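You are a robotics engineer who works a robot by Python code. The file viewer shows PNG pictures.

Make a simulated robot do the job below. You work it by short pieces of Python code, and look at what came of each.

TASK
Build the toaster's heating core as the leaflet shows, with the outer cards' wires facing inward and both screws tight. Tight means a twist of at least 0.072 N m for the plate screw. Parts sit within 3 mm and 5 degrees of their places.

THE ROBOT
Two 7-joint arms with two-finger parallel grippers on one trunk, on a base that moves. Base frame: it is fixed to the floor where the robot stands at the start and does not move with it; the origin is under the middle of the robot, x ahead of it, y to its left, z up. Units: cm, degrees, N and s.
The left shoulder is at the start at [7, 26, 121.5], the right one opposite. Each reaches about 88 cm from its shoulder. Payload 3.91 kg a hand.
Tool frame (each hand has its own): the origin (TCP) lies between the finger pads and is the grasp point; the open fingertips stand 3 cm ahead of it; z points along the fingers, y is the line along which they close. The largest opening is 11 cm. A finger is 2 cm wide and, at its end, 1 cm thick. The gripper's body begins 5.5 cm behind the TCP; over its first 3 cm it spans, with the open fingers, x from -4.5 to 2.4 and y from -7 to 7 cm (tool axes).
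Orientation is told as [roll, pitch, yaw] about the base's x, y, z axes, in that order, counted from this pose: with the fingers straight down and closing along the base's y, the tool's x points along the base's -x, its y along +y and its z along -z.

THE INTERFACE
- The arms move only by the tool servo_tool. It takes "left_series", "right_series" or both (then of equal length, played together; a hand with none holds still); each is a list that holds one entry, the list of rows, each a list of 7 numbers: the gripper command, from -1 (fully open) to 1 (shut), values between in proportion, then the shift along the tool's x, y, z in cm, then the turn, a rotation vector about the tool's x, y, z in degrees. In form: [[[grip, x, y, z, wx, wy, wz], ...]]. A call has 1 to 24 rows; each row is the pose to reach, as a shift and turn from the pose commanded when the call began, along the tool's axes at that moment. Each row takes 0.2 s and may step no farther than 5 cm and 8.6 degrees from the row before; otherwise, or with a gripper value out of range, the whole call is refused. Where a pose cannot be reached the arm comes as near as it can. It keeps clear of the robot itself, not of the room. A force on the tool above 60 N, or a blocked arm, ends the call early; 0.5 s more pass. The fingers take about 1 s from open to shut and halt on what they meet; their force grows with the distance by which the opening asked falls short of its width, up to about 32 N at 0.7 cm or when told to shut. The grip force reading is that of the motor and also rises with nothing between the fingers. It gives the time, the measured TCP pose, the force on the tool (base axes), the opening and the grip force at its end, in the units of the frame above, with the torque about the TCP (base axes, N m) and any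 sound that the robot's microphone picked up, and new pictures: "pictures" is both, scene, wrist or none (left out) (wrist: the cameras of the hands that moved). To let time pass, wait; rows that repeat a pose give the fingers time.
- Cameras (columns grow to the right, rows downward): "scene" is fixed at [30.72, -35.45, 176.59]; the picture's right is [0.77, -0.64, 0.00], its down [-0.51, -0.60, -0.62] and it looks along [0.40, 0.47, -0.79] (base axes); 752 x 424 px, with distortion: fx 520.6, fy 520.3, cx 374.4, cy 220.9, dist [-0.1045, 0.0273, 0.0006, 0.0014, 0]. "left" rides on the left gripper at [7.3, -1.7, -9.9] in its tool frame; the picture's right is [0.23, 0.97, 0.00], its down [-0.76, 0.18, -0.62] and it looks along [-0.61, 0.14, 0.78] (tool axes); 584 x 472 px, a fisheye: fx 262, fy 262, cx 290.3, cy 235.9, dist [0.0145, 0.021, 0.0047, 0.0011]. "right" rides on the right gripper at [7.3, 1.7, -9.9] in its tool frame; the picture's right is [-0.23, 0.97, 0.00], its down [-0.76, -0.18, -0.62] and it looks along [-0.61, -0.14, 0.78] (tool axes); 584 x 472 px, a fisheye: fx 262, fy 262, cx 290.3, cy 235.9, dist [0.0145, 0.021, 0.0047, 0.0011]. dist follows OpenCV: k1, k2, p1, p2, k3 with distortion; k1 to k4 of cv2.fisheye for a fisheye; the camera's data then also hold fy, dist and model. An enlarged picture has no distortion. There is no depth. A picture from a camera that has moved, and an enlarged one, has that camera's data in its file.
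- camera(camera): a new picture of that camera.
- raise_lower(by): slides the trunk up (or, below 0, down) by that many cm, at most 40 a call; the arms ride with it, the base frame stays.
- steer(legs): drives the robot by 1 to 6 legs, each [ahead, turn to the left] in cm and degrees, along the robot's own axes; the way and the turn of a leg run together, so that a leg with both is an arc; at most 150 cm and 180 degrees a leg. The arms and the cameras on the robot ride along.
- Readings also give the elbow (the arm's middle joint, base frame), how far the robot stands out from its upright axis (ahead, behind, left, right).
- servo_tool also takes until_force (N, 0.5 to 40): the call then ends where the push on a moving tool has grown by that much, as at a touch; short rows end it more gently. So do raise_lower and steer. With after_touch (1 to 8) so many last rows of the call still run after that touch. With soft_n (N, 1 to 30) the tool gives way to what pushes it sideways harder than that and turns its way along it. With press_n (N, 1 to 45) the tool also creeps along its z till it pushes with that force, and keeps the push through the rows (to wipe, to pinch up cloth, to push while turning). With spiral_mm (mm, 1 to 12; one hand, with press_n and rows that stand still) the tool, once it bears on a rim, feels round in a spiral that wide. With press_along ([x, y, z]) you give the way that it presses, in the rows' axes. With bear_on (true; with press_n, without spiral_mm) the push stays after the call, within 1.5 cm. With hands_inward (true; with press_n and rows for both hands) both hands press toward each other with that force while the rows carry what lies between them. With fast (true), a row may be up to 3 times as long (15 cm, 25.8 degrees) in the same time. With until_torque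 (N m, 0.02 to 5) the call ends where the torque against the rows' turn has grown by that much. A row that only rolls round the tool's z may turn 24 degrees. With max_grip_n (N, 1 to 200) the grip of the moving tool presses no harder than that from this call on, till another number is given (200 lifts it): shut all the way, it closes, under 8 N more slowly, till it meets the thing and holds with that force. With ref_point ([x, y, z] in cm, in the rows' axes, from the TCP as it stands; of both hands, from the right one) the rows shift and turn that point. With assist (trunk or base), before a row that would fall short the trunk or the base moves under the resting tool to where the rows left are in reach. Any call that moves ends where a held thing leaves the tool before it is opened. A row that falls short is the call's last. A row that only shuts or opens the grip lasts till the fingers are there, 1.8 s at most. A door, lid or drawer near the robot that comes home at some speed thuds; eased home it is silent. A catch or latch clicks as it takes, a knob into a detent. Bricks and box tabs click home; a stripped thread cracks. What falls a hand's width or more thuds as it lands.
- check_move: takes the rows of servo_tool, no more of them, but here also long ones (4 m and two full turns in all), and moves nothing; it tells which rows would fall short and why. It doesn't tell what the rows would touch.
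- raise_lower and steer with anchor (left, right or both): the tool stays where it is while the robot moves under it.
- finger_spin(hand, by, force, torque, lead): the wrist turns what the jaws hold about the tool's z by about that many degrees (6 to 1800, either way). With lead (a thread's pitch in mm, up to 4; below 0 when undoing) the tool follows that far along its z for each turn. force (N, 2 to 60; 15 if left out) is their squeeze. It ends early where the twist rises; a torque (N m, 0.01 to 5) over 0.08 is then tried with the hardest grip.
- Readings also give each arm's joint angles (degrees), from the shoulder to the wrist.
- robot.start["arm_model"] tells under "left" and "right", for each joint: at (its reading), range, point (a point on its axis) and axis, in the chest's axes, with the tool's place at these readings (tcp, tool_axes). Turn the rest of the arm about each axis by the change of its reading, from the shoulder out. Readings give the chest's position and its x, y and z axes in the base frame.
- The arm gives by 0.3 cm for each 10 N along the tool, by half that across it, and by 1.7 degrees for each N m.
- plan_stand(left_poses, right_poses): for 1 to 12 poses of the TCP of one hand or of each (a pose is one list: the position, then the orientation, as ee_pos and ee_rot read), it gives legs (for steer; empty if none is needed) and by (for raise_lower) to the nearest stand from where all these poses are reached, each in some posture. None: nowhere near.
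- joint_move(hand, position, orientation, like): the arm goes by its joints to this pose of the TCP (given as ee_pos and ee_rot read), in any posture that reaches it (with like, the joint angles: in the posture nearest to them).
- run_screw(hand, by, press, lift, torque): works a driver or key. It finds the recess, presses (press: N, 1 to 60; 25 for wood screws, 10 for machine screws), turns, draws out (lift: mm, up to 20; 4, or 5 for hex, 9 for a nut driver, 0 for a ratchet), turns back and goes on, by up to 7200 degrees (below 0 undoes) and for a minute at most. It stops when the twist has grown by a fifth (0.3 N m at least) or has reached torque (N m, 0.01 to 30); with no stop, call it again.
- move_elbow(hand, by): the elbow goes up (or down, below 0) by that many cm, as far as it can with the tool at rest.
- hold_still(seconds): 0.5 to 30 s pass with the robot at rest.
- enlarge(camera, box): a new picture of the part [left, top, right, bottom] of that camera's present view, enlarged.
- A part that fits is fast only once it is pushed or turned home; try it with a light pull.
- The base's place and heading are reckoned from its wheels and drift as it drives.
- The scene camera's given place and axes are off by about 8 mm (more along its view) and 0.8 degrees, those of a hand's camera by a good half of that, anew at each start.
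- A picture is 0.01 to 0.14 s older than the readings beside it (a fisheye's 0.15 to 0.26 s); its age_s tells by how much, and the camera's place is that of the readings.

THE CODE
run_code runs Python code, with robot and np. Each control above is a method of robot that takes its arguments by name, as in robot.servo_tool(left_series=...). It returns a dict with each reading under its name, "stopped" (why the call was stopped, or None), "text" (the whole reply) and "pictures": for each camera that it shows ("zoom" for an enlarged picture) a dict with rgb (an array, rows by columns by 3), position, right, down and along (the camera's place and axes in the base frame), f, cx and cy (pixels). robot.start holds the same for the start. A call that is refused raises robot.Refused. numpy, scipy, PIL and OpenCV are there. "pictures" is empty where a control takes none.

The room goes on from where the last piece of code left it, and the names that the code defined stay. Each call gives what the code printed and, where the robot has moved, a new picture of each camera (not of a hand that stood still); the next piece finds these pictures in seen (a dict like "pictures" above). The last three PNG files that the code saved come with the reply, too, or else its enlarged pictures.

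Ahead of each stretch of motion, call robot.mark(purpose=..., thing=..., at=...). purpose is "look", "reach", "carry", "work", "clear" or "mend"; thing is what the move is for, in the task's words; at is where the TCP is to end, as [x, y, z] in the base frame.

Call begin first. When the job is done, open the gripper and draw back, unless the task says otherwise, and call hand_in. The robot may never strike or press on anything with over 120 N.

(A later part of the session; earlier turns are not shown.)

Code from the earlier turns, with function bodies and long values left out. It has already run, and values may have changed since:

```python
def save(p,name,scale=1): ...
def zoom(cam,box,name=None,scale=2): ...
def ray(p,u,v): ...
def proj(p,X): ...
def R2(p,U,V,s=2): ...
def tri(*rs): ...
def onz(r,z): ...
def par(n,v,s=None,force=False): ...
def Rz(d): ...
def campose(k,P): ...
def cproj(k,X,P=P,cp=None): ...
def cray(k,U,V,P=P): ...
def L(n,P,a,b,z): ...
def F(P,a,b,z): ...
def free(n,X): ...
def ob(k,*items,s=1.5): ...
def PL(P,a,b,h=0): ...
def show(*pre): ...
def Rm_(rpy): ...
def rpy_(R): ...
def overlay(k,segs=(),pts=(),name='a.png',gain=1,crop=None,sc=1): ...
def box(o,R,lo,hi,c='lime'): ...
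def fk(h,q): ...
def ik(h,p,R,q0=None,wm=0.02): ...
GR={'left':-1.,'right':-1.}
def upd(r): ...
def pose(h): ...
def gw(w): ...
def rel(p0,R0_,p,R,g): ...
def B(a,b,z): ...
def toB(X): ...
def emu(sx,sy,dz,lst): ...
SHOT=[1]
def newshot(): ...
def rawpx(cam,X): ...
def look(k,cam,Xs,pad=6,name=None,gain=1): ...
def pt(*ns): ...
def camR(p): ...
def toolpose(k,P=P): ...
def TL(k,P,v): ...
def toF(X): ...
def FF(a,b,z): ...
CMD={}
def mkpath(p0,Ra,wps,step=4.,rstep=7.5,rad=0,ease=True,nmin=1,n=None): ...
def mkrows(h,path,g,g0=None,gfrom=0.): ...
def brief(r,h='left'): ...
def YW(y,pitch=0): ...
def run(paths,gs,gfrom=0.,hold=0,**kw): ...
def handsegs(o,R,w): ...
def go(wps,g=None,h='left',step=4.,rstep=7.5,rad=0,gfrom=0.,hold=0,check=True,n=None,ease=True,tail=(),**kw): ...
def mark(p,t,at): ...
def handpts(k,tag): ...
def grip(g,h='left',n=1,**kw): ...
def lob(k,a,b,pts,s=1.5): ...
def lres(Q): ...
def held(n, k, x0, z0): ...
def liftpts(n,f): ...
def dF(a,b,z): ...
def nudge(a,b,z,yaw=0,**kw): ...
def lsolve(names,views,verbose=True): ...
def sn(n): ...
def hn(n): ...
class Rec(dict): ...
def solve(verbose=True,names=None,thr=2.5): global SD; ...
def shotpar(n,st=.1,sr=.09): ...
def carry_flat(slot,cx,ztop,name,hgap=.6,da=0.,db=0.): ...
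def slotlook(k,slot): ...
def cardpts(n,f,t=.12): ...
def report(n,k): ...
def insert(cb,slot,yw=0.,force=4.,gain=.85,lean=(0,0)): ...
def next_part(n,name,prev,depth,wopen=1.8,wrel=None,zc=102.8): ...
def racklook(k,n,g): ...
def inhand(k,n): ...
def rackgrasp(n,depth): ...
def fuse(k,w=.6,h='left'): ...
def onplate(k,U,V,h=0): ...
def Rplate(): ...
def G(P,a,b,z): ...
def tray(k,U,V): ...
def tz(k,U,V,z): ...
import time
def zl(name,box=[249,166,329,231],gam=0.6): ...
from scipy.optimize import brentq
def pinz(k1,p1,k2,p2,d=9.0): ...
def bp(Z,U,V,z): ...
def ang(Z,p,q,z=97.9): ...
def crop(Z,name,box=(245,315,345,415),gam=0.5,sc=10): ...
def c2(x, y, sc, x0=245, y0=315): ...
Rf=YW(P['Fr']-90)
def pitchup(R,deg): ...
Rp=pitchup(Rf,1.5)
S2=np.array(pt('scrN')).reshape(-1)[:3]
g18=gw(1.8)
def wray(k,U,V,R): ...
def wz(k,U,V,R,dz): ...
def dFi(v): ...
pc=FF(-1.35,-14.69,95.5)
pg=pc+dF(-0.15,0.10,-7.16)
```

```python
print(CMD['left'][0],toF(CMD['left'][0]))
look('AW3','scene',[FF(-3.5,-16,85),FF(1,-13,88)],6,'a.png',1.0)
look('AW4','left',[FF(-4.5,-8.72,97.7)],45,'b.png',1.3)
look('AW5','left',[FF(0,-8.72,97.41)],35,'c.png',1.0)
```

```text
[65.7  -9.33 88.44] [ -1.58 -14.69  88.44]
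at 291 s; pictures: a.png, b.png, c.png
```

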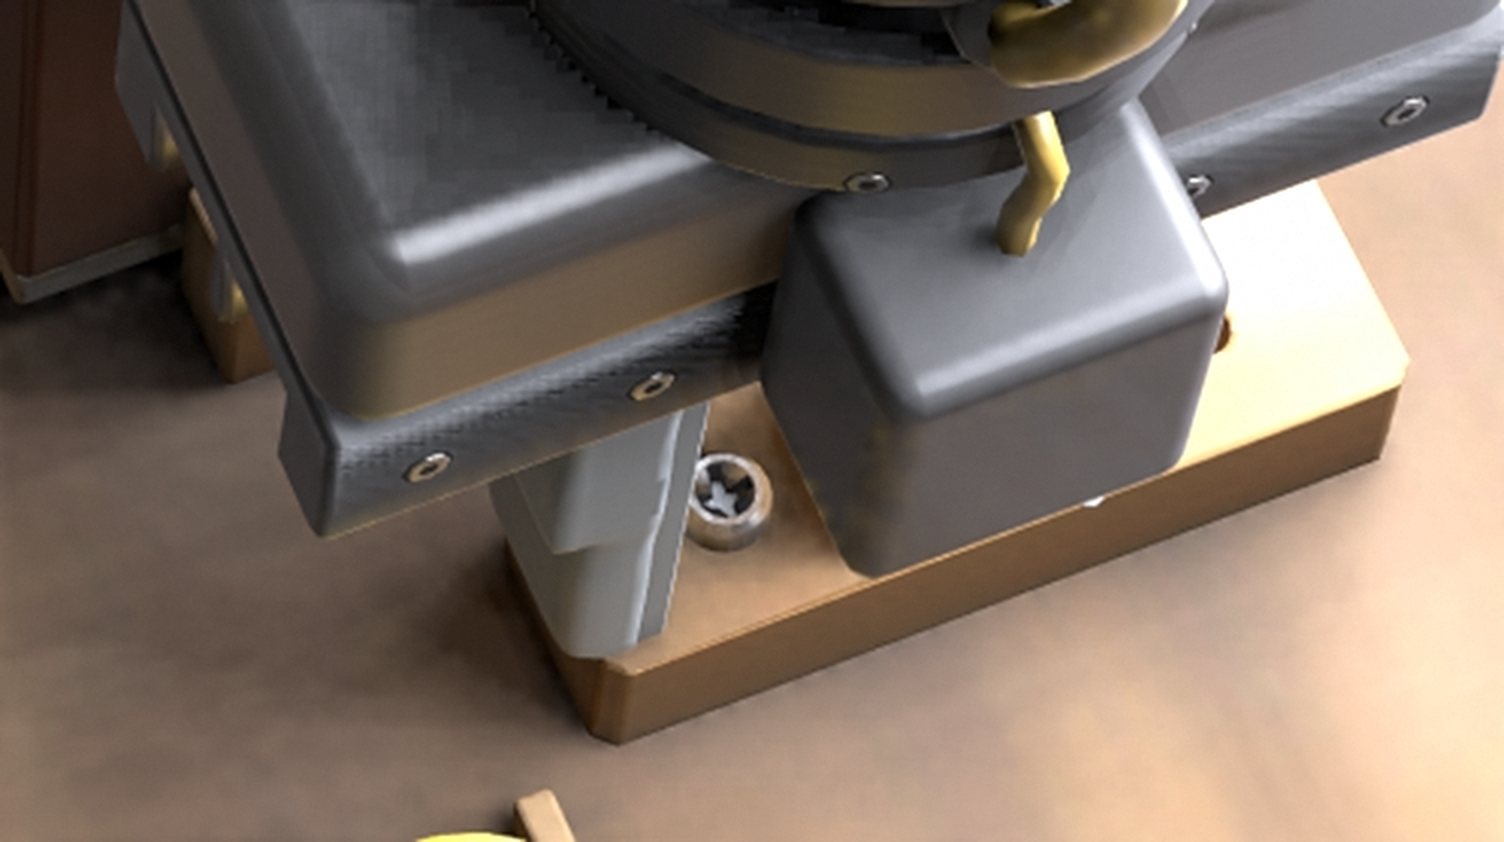

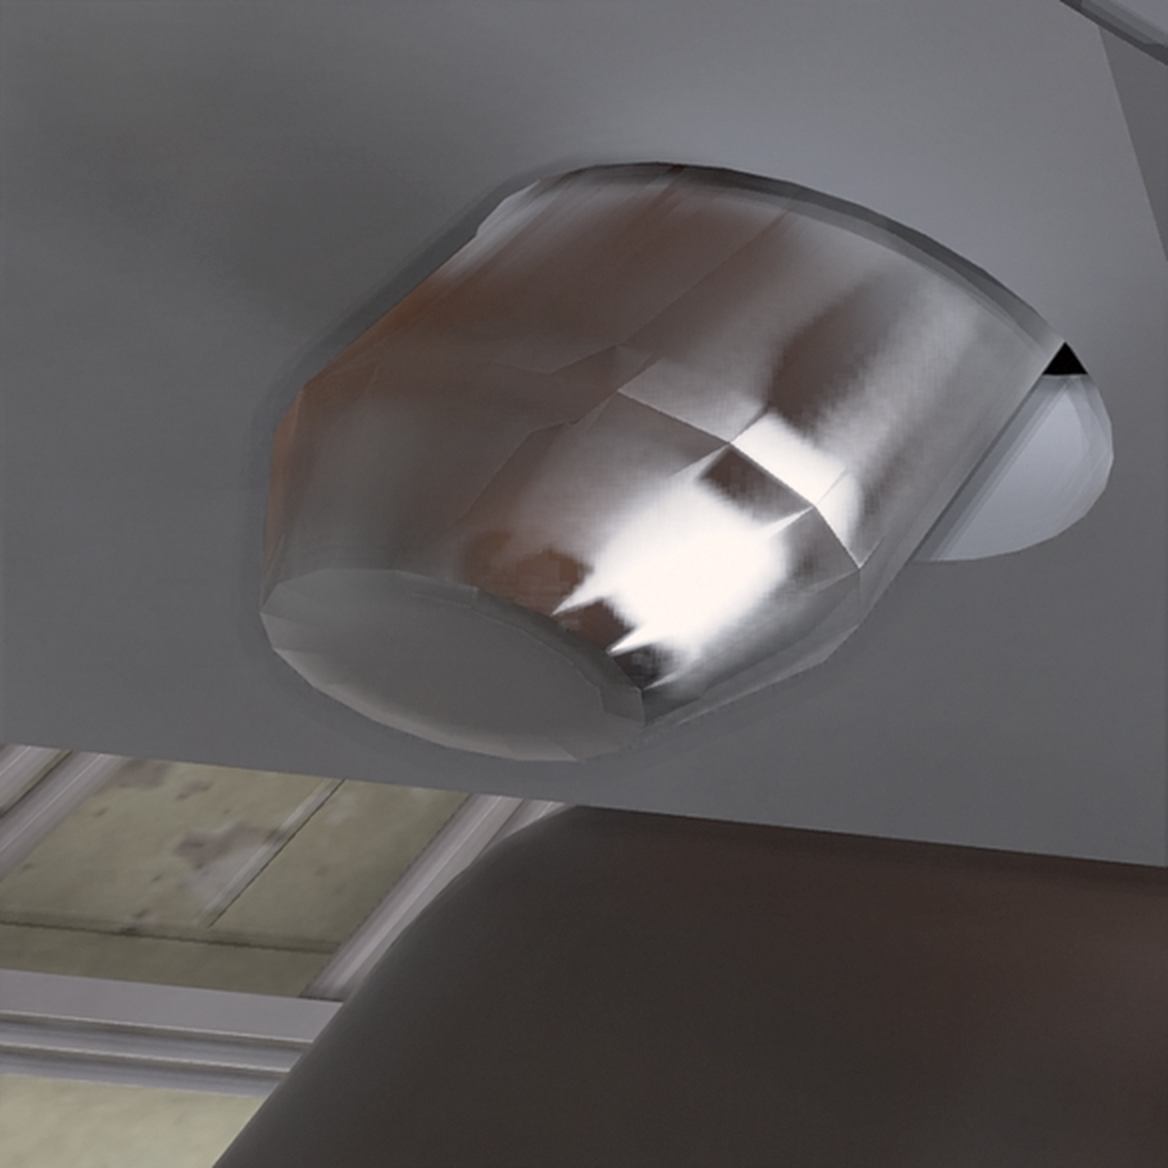

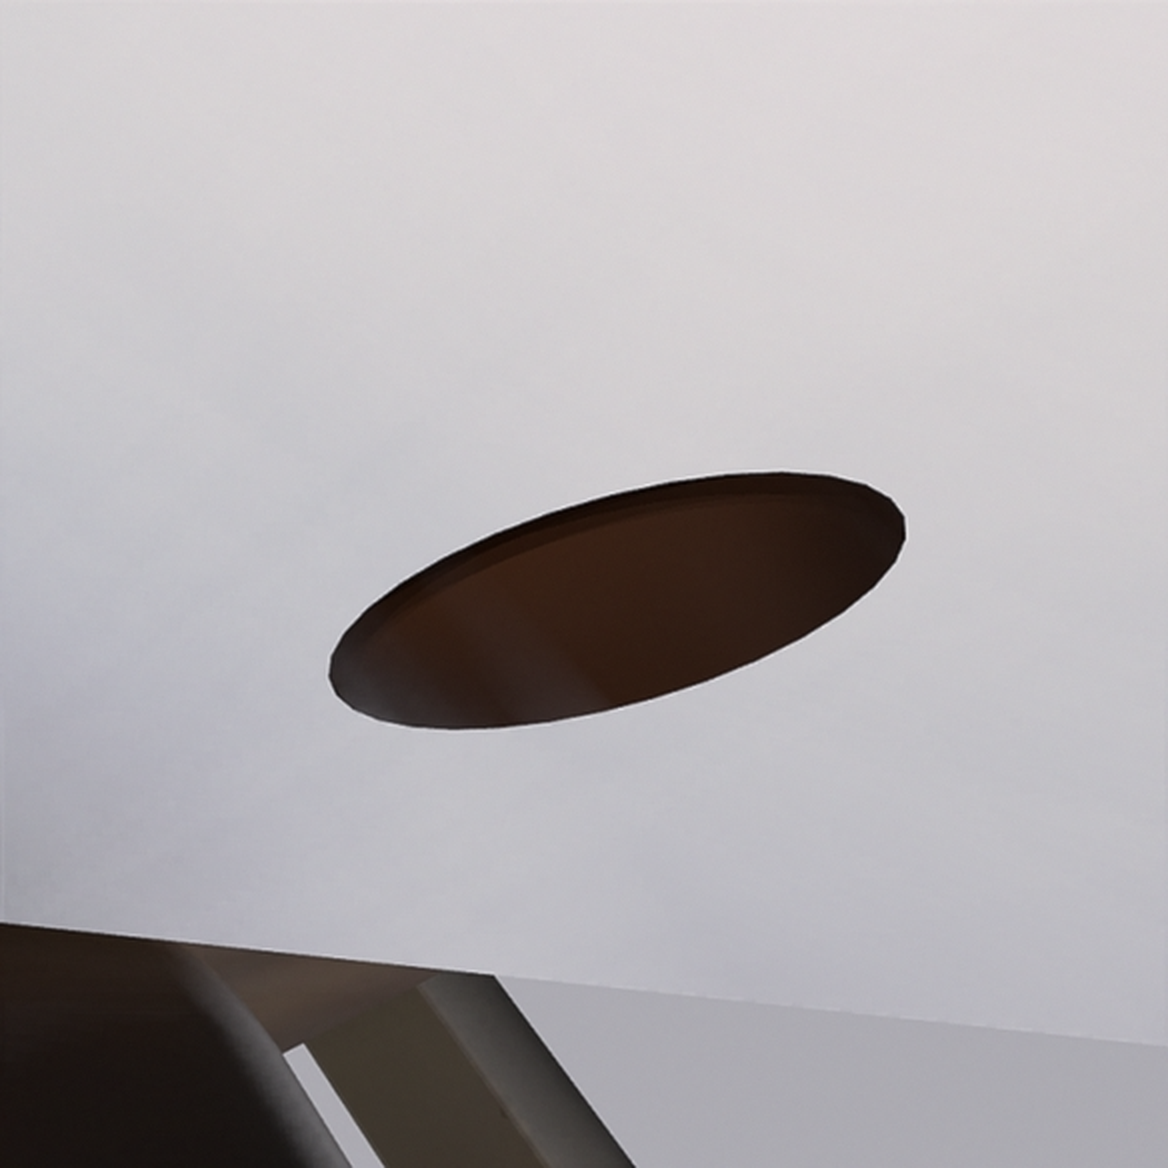

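```python
R=pitchup(Rf,1.6)
def f(zt): return np.linalg.norm((wz('AW4',452,665,R,97.78-zt)-wz('AW5',618,600,R,97.41-zt))[:2])-4.52
zt=brentq(f,87.8,89.5); print(zt)
pn=dFi(wz('AW4',452,665,R,97.78-zt)); ph=dFi(wz('AW5',618,600,R,97.41-zt)); print(pn,ph)
# screw relative to the hole, from the last look
sr=ph+np.array([-0.145-1.24,0.175-5.98,85.57-97.41]); print('screw top from TCP',sr,'tool',R.T@dF(*sr))
```

```text
88.29170660139118
[-3.04  5.89  9.49] [1.48 5.91 9.12]
screw top from TCP [ 0.09  0.1  -2.72] tool [0.03 0.09 2.72]
at 291 s; pictures: none, as the robot has not moved
```

```python
pc=FF(-1.51-0.09,-14.51-0.10,88.29); CMD['left']=(pc,Rp)
robot.mark(purpose='reach',thing='second plate screw',at=[float(v) for v in pc])
r=robot.servo_tool(left_series=[[[g18,0,0.08,0,0,0,0],[1,0,0.08,0,0,0,0]]],max_grip_n=20); upd(r); newshot()
GR['left']=1.0; CMD['left']=(pc+Rp@np.array([0,0.08,0]),Rp)
print(r['stopped'],r['left_ee_pos'],r['left_width'],r['left_grip_force'],r['left_contact_force'],r['left_ft_torque'])
look('AX1','scene',[FF(-3.5,-16,85),FF(1,-13,88)],6,'a.png',1.0)
```

```text
None [65.84, -9.3, 88.5] 0.8 23.1 [-0.4, -0.6, -0.2] [-0.03, 0.02, 0.0]
at 292 s; pictures: scene, left, a.png
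```

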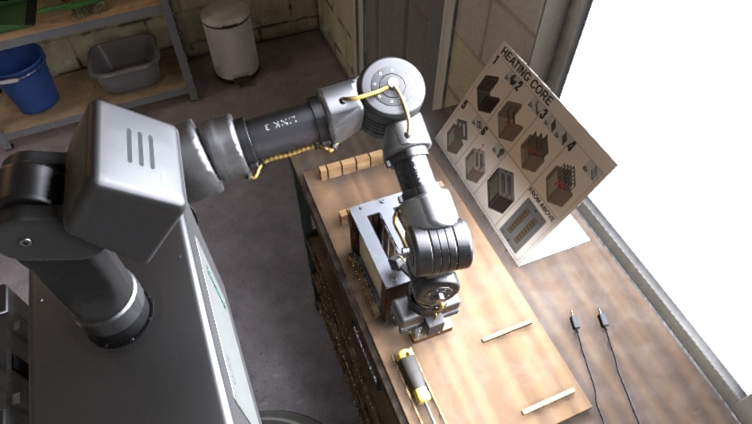

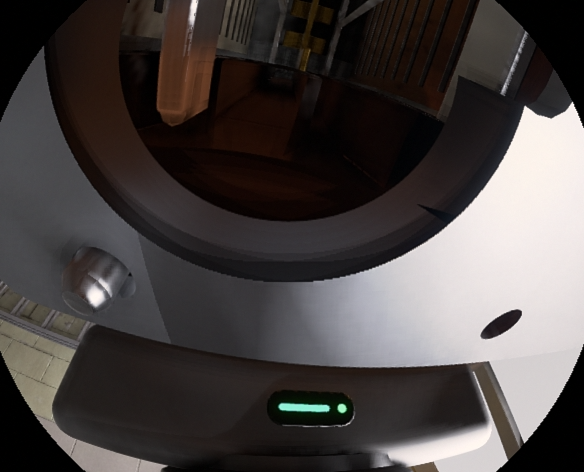

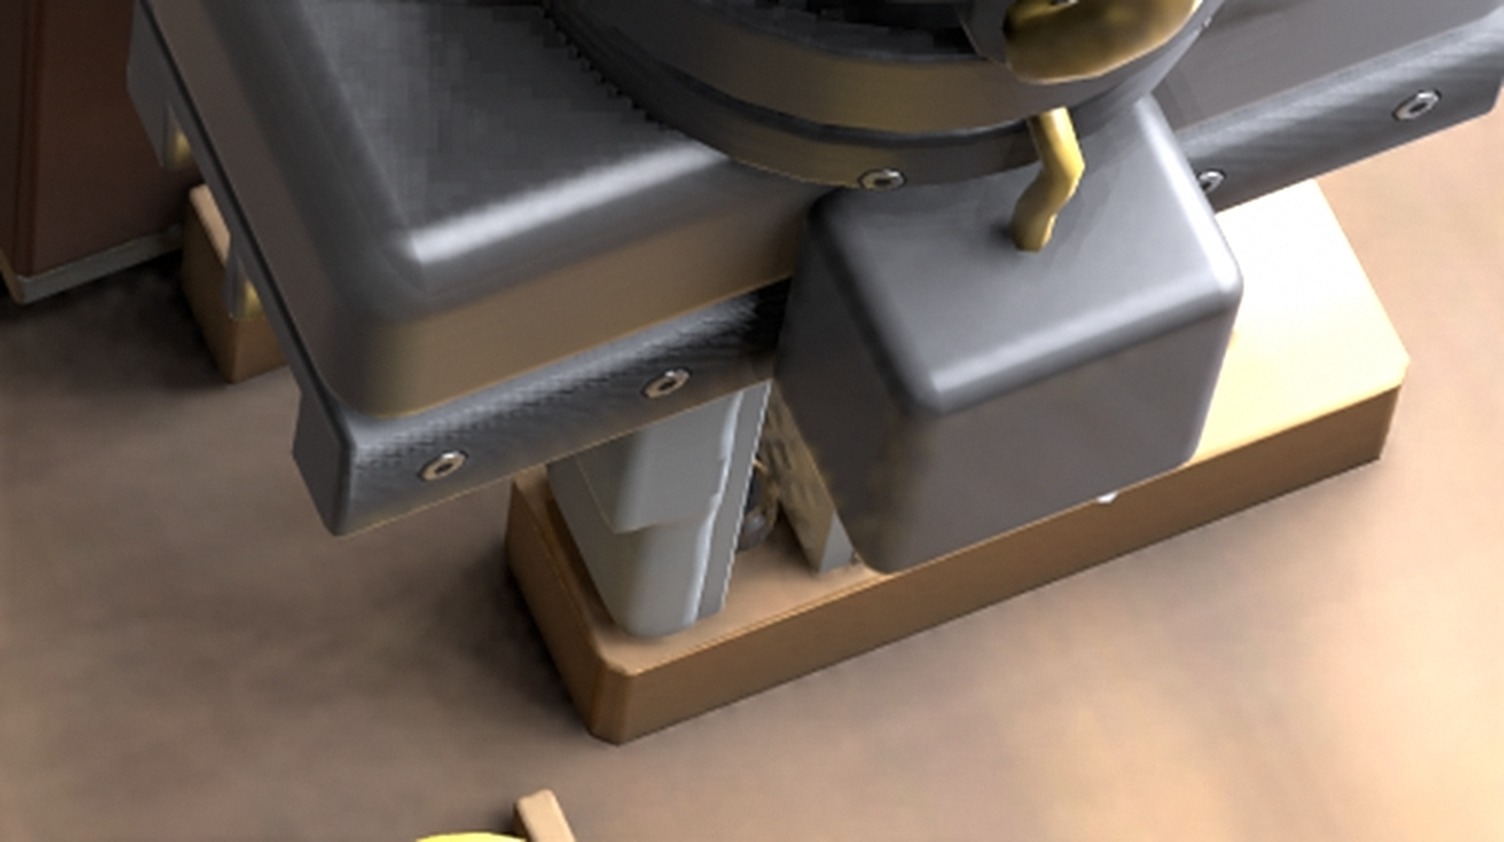

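```python
p0=CMD['left'][0]
HR=FF(-0.135,-8.675,97.41)
ph=HR+np.array([0,0,4.17+0.4])
robot.mark(purpose='carry',thing='second plate screw',at=[float(v) for v in HR+np.array([0,0,3.5])])
r=go([(p0+np.array([0,0,2.0]),Rp),(p0+np.array([0,0,13.5]),Rf),(ph+dF(-0.3,-1.2,1.6),Rf),(ph,Rf)],g=1.0,step=2.5,rad=1.5)
time.sleep(.4)
look('AY1','left',[HR+np.array(d) for d in [(0.5,0.5,1.9),(-0.5,-0.5,0),(0.5,-0.5,1.9),(-0.5,0.5,0),(0.5,0.5,0)]],3,'a.png',1.3)
look('AY2','left',[FF(4.4,-8.68,97.6),FF(4,-8,97.4)],14,'b.png',1.3)
look('AY3','left',[FF(-4.6,-8.68,97.6),FF(-4,-8,97.4)],14,'c.png',1.3)
```

```text
t 294.6 stopped: None | pos [ -0.21  -8.61 102.13] rot [0.1, 0.3, -108.6] F [-0.3, 0.4, 0.3] T [0.03, -0.02, -0.03] w 0.79 gf 23.0 q [112.7, 16.9, -109.1, 116.2, -69.9, 14.2, 97.7] chest z 122.49
   > left joints allow a turn about the tool's z of: [270.0, -70.0]
at 295 s; pictures: scene, left, a.png, b.png, c.png
```

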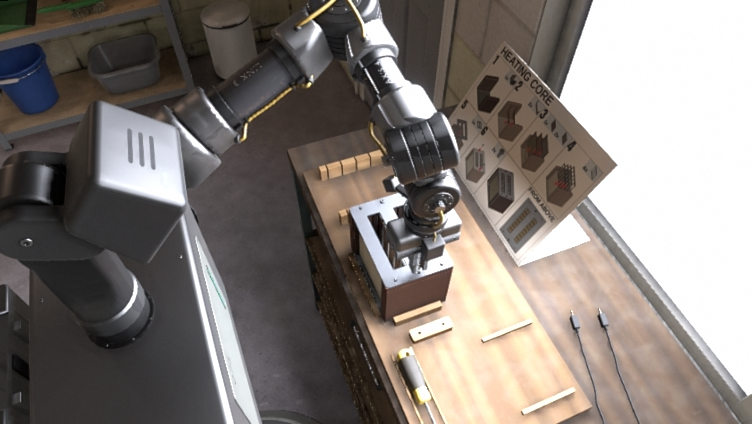

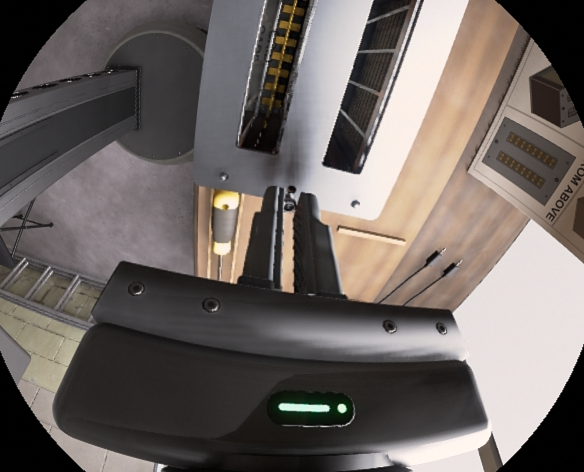

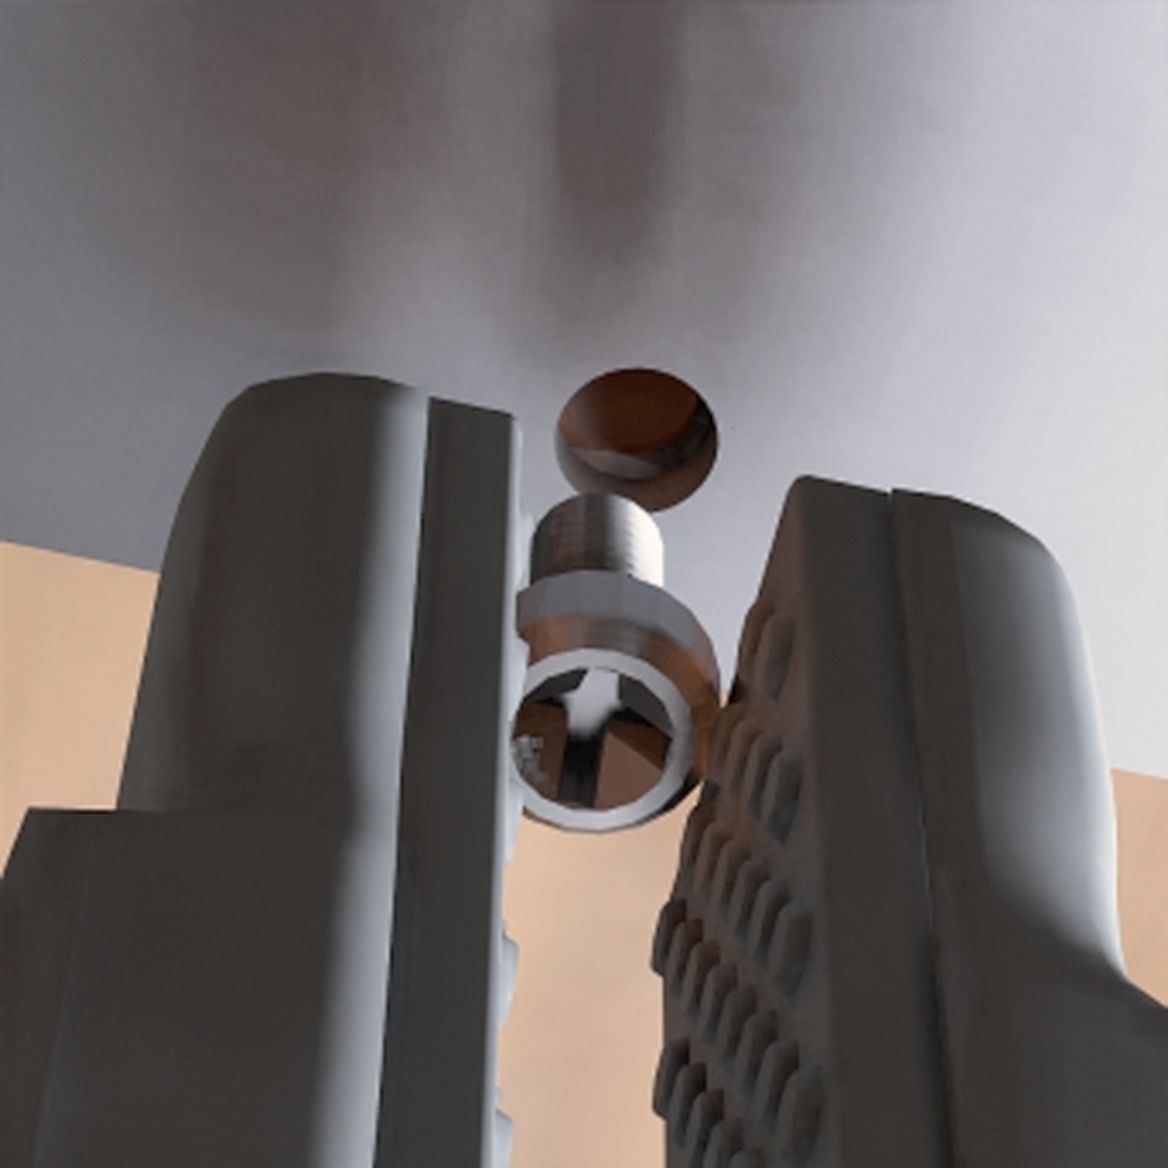

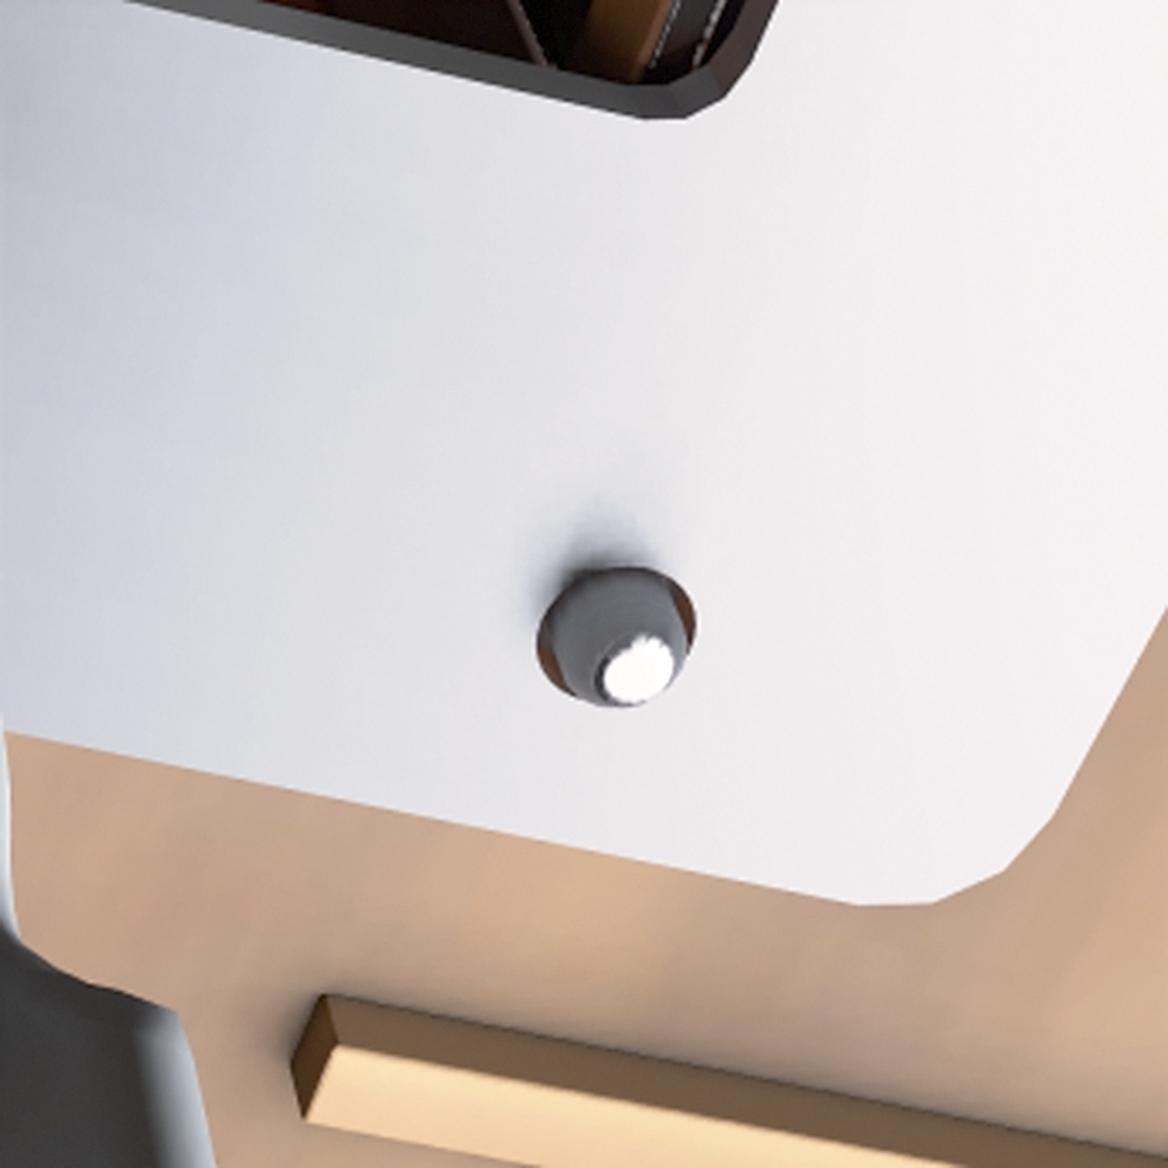

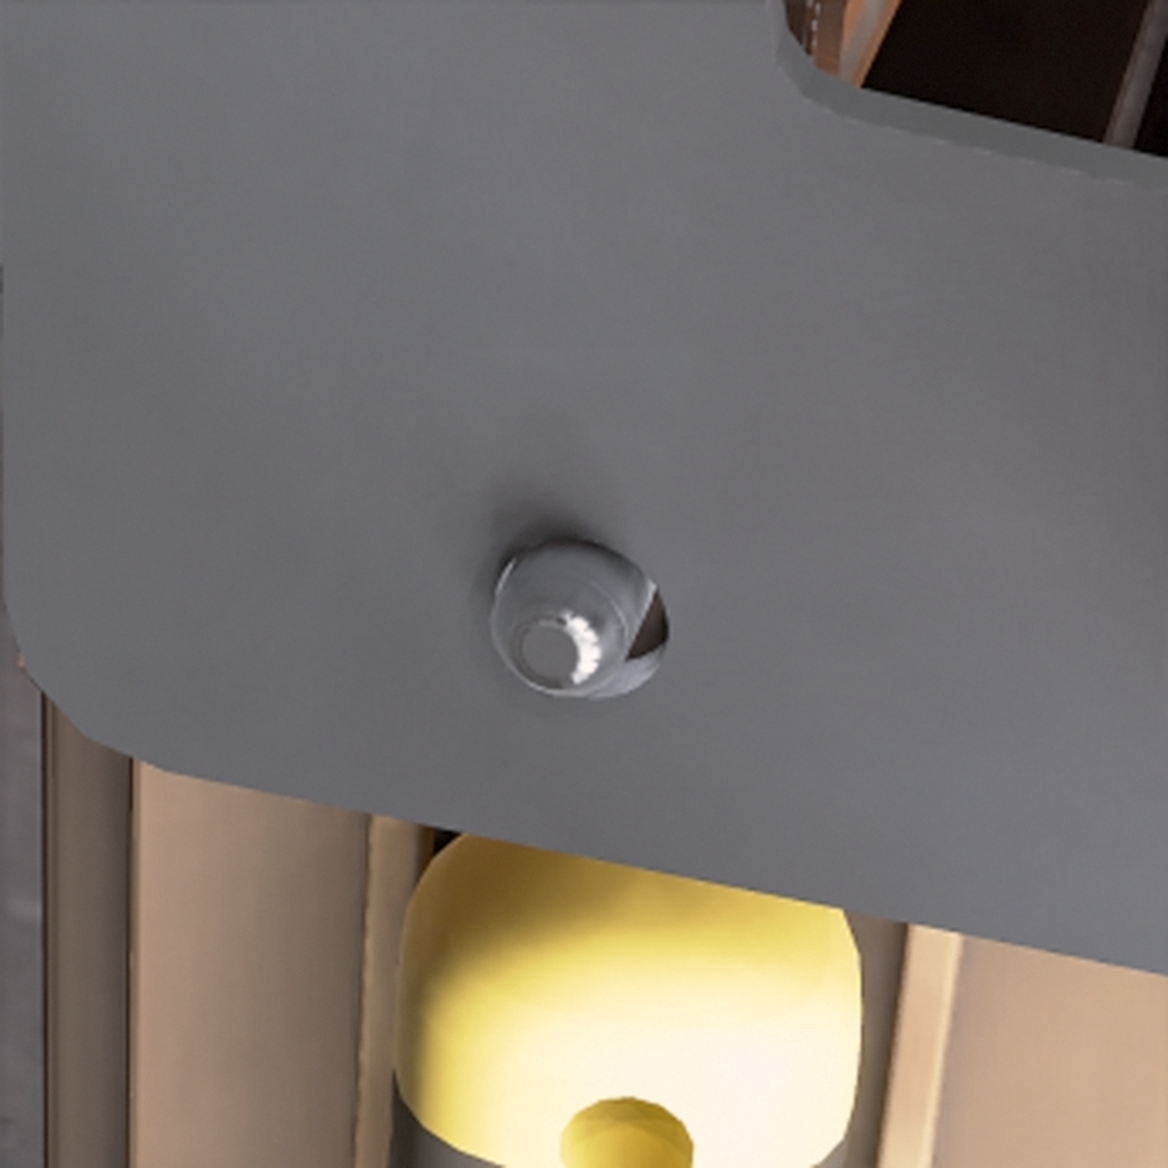

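```python
z,pa,pb=pinz('AY2',(638,671),'AY3',(546,651)); print('pins',z,np.round(pa,3),np.round(pb,3),np.round((pa+pb)/2,3))
z2,pa2,pb2=pinz('AY2',(616,637),'AY3',(582,619)); print('pin holes',z2,np.round((pa2+pb2)/2,3))
zp=z+0.39
np.set_printoptions(precision=3,suppress=True)
print('plate hole',tz('AY1',637,440,zp))
for zz in (2.65,2.72,2.8): print('head',tz('AY1',595,740,zz))
for zz in (4.1,4.17,4.25): print('tip',tz('AY1',597,552,zz), 'width',np.linalg.norm(tz('AY1',531,552,zz)-tz('AY1',663,552,zz)))
print('head bottom near edge',[tz('AY1',600,572,zz) for zz in (3.17,3.25)])
```

```text
pins 4.4234815274623225 [0.09 4.6  4.42] [ 0.1  -4.4   4.42] [0.1  0.1  4.42]
pin holes 4.864200198605975 [0.01 0.14 4.86]
plate hole [0.047 0.136 4.813]
head [ 0.013 -0.012  2.65 ]
head [-0.03  -0.002  2.72 ]
head [-0.079  0.009  2.8  ]
tip [-0.07   0.008  4.1  ] width 0.49493624171864953
tip [-0.109  0.016  4.17 ] width 0.49735245476664114
tip [-0.154  0.026  4.25 ] width 0.5001138411072028
head bottom near edge [array([ 0.374, -0.079,  3.17 ]), array([ 0.329, -0.069,  3.25 ])]
at 295 s; pictures: none, as the robot has not moved
```

```python
def tmove(dx,dy,dz,n=2,g=1.0,**kw):
    rows=[[g,dx*(i+1)/n,dy*(i+1)/n,dz*(i+1)/n,0,0,0] for i in range(n)]
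    r=robot.servo_tool(left_series=[rows],**kw); upd(r); newshot()
    p,R=CMD['left']; CMD['left']=(p+R@np.array([dx,dy,dz]),R)
    print(r['stopped'],r['left_ee_pos'],r['left_ee_rot'],r['left_width'],r['left_contact_force'],r['left_ft_torque'])
    return r
r=tmove(0.15,0.105,0.42)
time.sleep(.4)
look('AZ1','left',[HR+np.array(d) for d in [(0.5,0.5,1.6),(-0.5,-0.5,0),(0.5,-0.5,1.6),(-0.5,0.5,0),(0.5,0.5,0)]],3,'a.png',1.3)
look('AZ2','left',[FF(4.4,-8.68,97.6),FF(4,-8,97.4)],14,'b.png',1.3)
look('AZ3','left',[FF(-4.6,-8.68,97.6),FF(-4,-8,97.4)],14,'c.png',1.3)
```

```text
None [69.19, -4.18, 101.63] [0.1, 0.3, -108.6] 0.79 [-0.7, -0.8, 0.4] [-0.04, -0.01, 0.0]
at 295 s; pictures: scene, left, a.png, b.png, c.png
```

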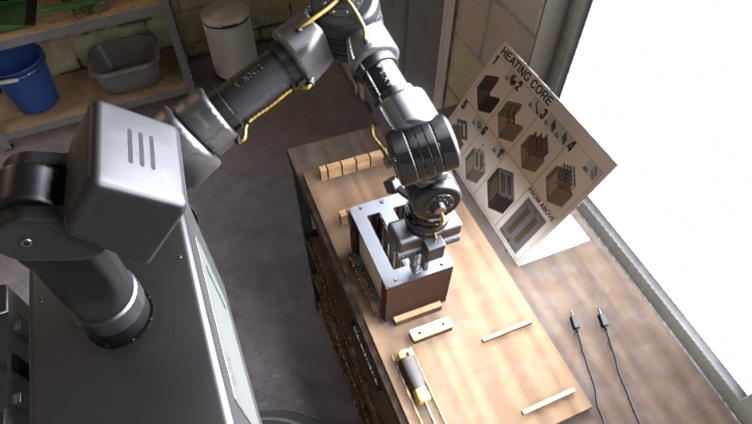

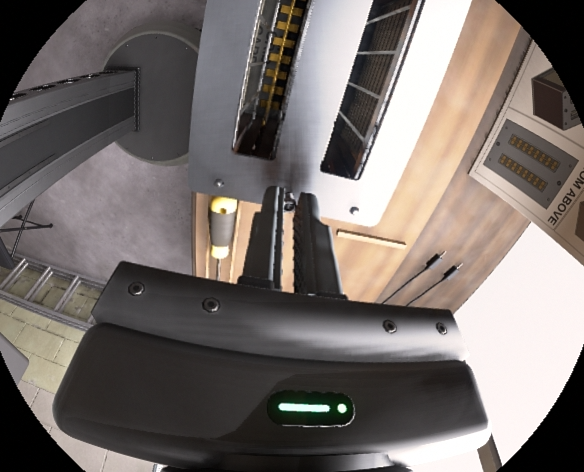

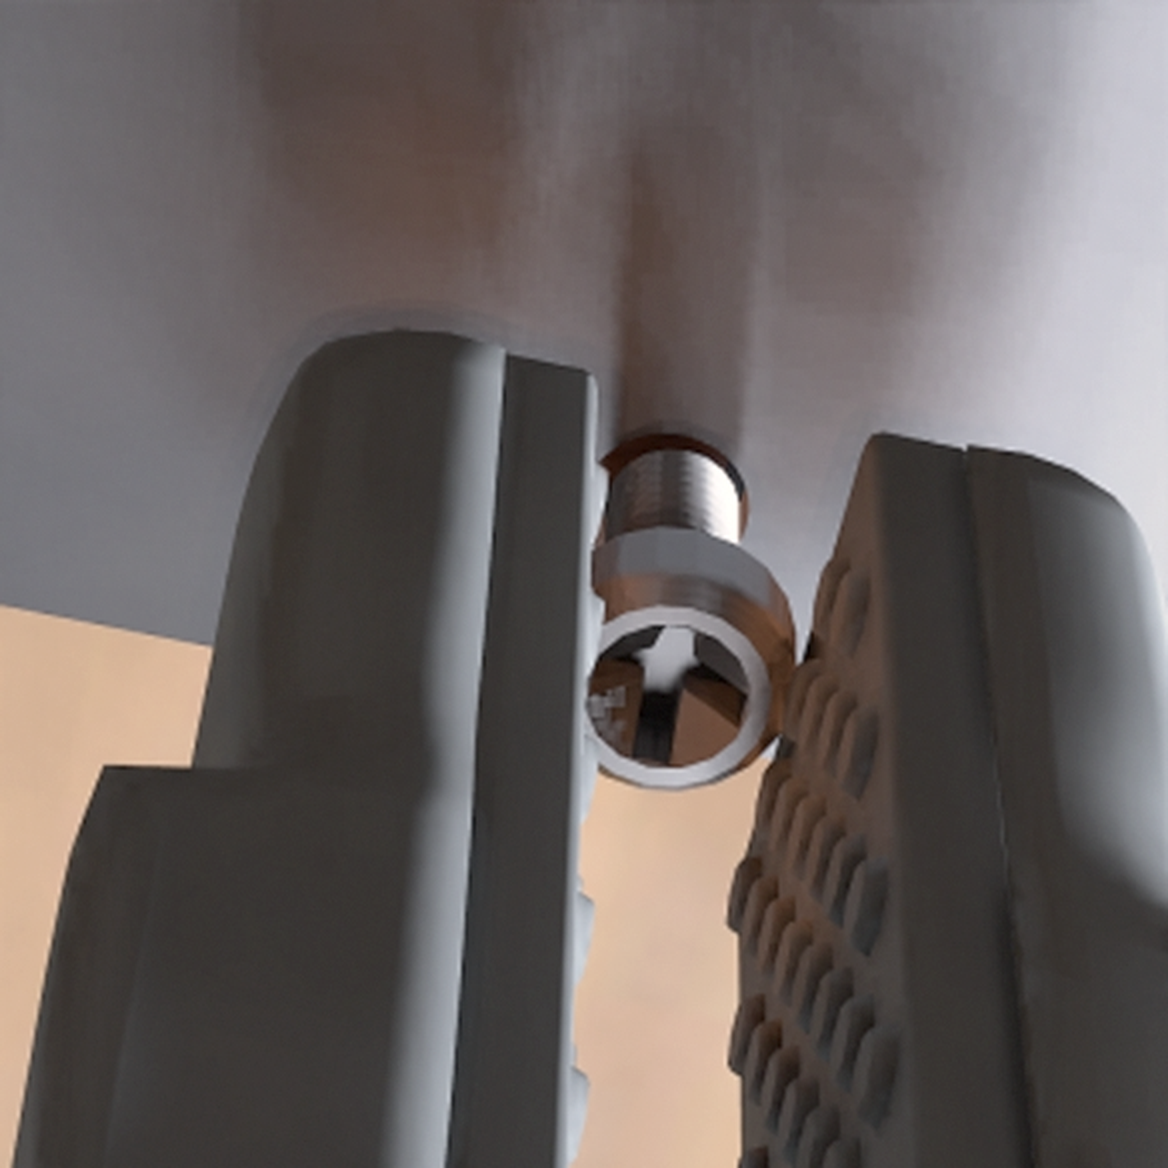

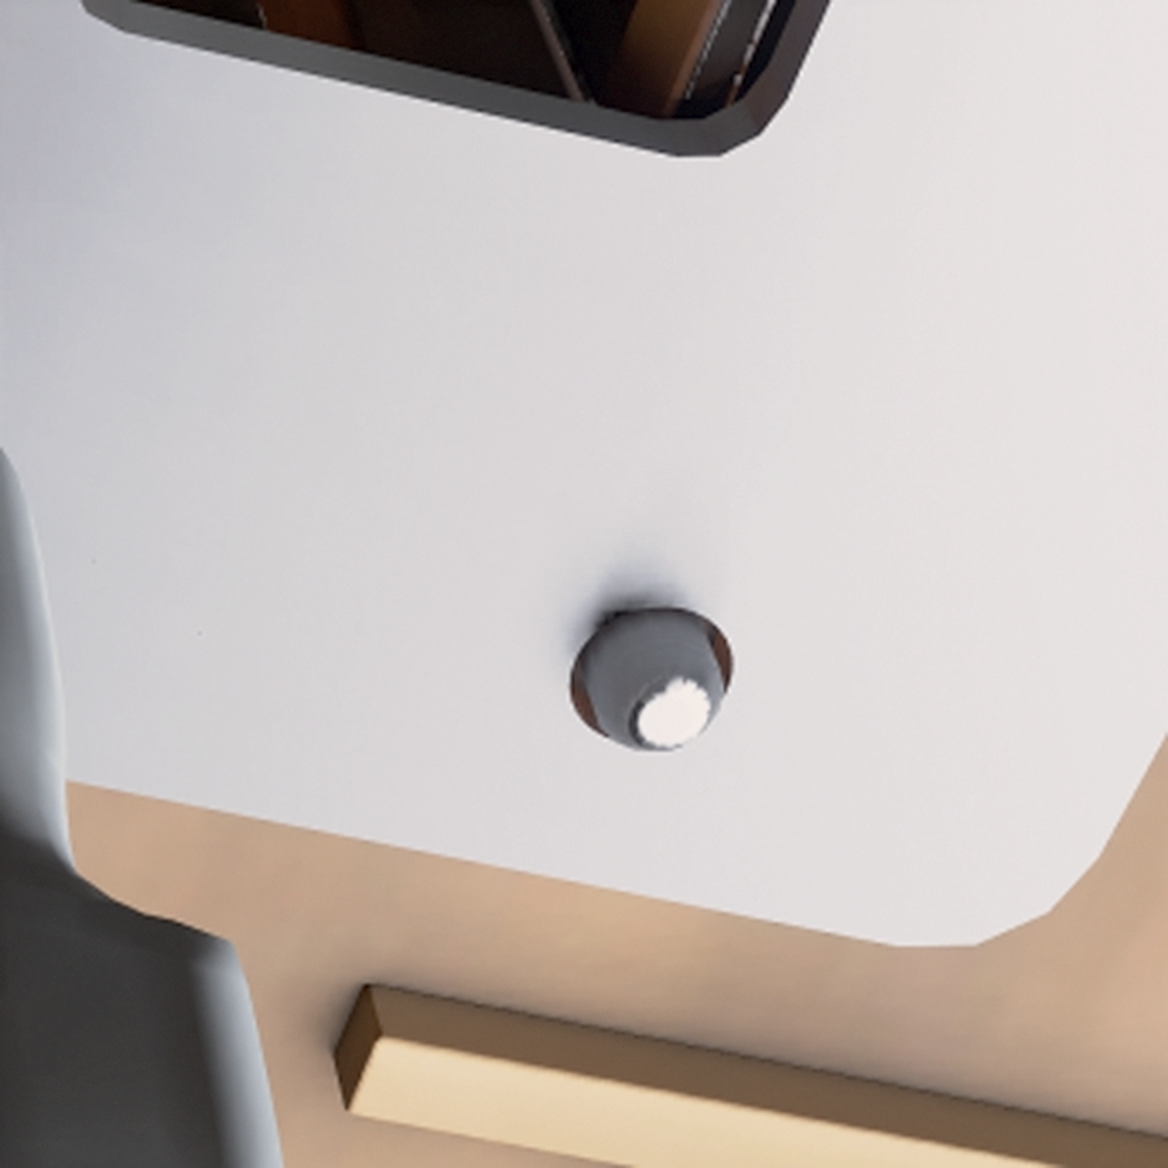

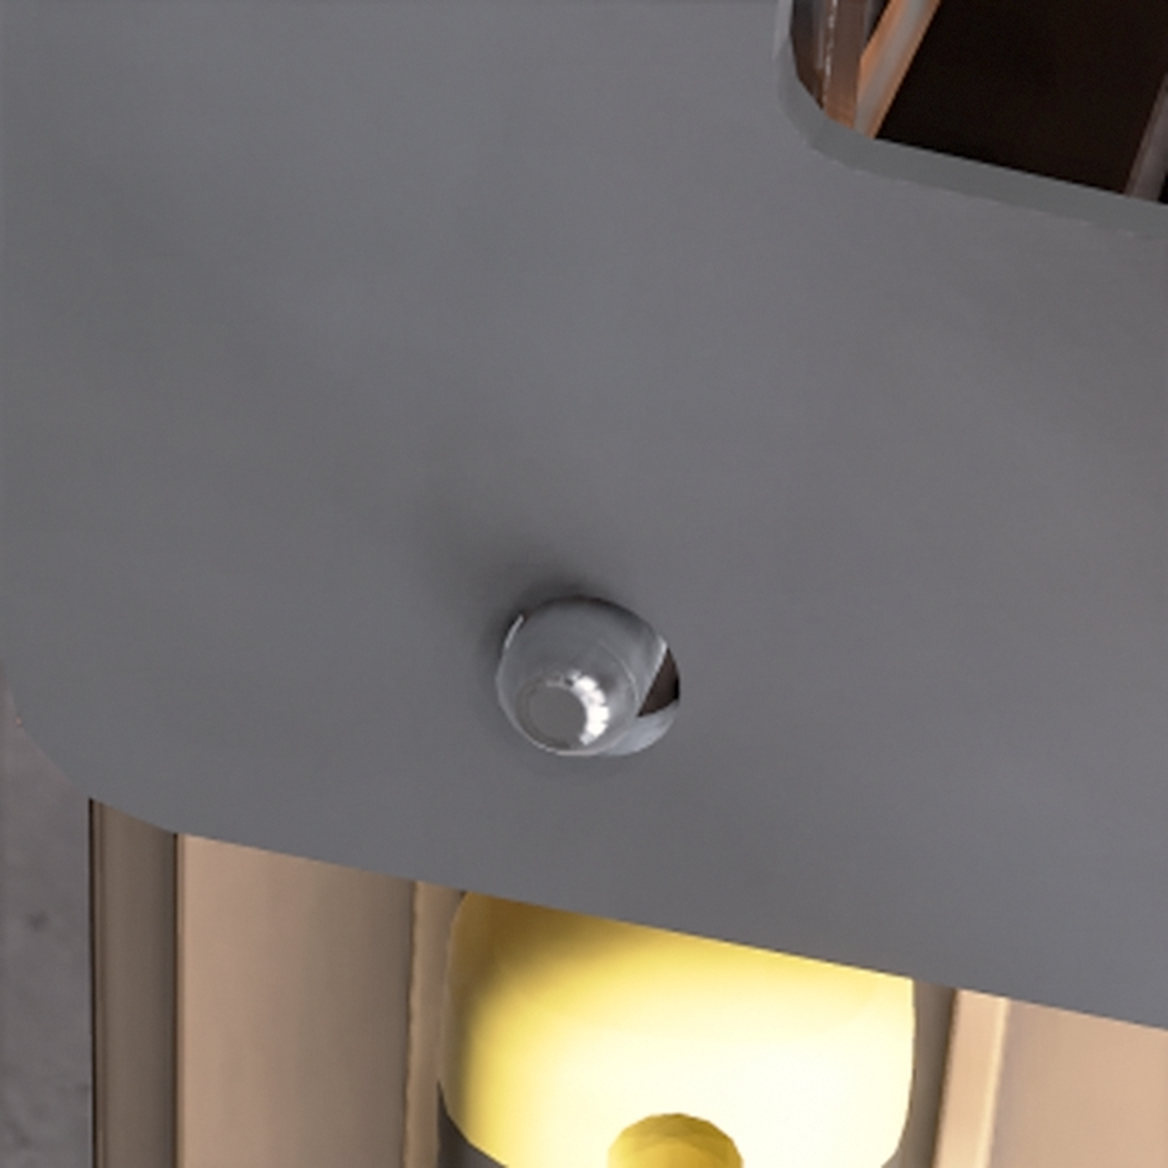

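```python
z,pa,pb=pinz('AZ2',(673,714),'AZ3',(553,713)); print('pins',z,(pa+pb)/2)
z2,pa2,pb2=pinz('AZ2',(652,678),'AZ3',(592,677)); print('pin holes',z2,(pa2+pb2)/2)
print('plate hole',tz('AZ1',665,508,z+0.39))
print('tip',tz('AZ1',674,508,4.17), 'head',tz('AZ1',671,697,2.72))
```

```text
pins 3.81825940937356 [-0.076 -0.047  3.818]
pin holes 4.248934198773176 [-0.163 -0.001  4.249]
plate hole [-0.134 -0.009  4.208]
tip [-0.105  0.02   4.17 ] head [-0.03  -0.001  2.72 ]
at 295 s; pictures: none, as the robot has not moved
```

```python
rows=[[1,0,-0.04,0.1*(i+1),0,0,0] for i in range(9)]
r=robot.servo_tool(left_series=[rows],until_force=2.5); upd(r); newshot()
print(r['stopped'],r['left_ee_pos'],r['left_ee_rot'],r['left_width'],r['left_contact_force'],r['left_ft_torque'])
time.sleep(.4)
HB=[HR+np.array(d) for d in [(0.5,0.5,0.8),(-0.5,-0.5,0),(0.5,-0.5,0.8),(-0.5,0.5,0),(0.5,0.5,0)]]
look('BA1','left',HB,3,'a.png',1.3)
look('BA2','left',[FF(4.4,-8.68,97.6),FF(4,-8,97.4)],14,'b.png',1.3)
look('BA3','left',[FF(-4.6,-8.68,97.6),FF(-4,-8,97.4)],14,'c.png',1.3)
```

```text
stopped in row 9 (left hand): the force on the tool changed by as much as was asked; the commanded pose now lies on the row's line, as far along as the tool got [69.06, -4.16, 101.09] [0.1, 0.3, -108.5] 0.79 [-0.2, 0.0, 0.9] [0.02, 0.01, -0.03]
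at 298 s; pictures: scene, left, a.png, b.png, c.png
```

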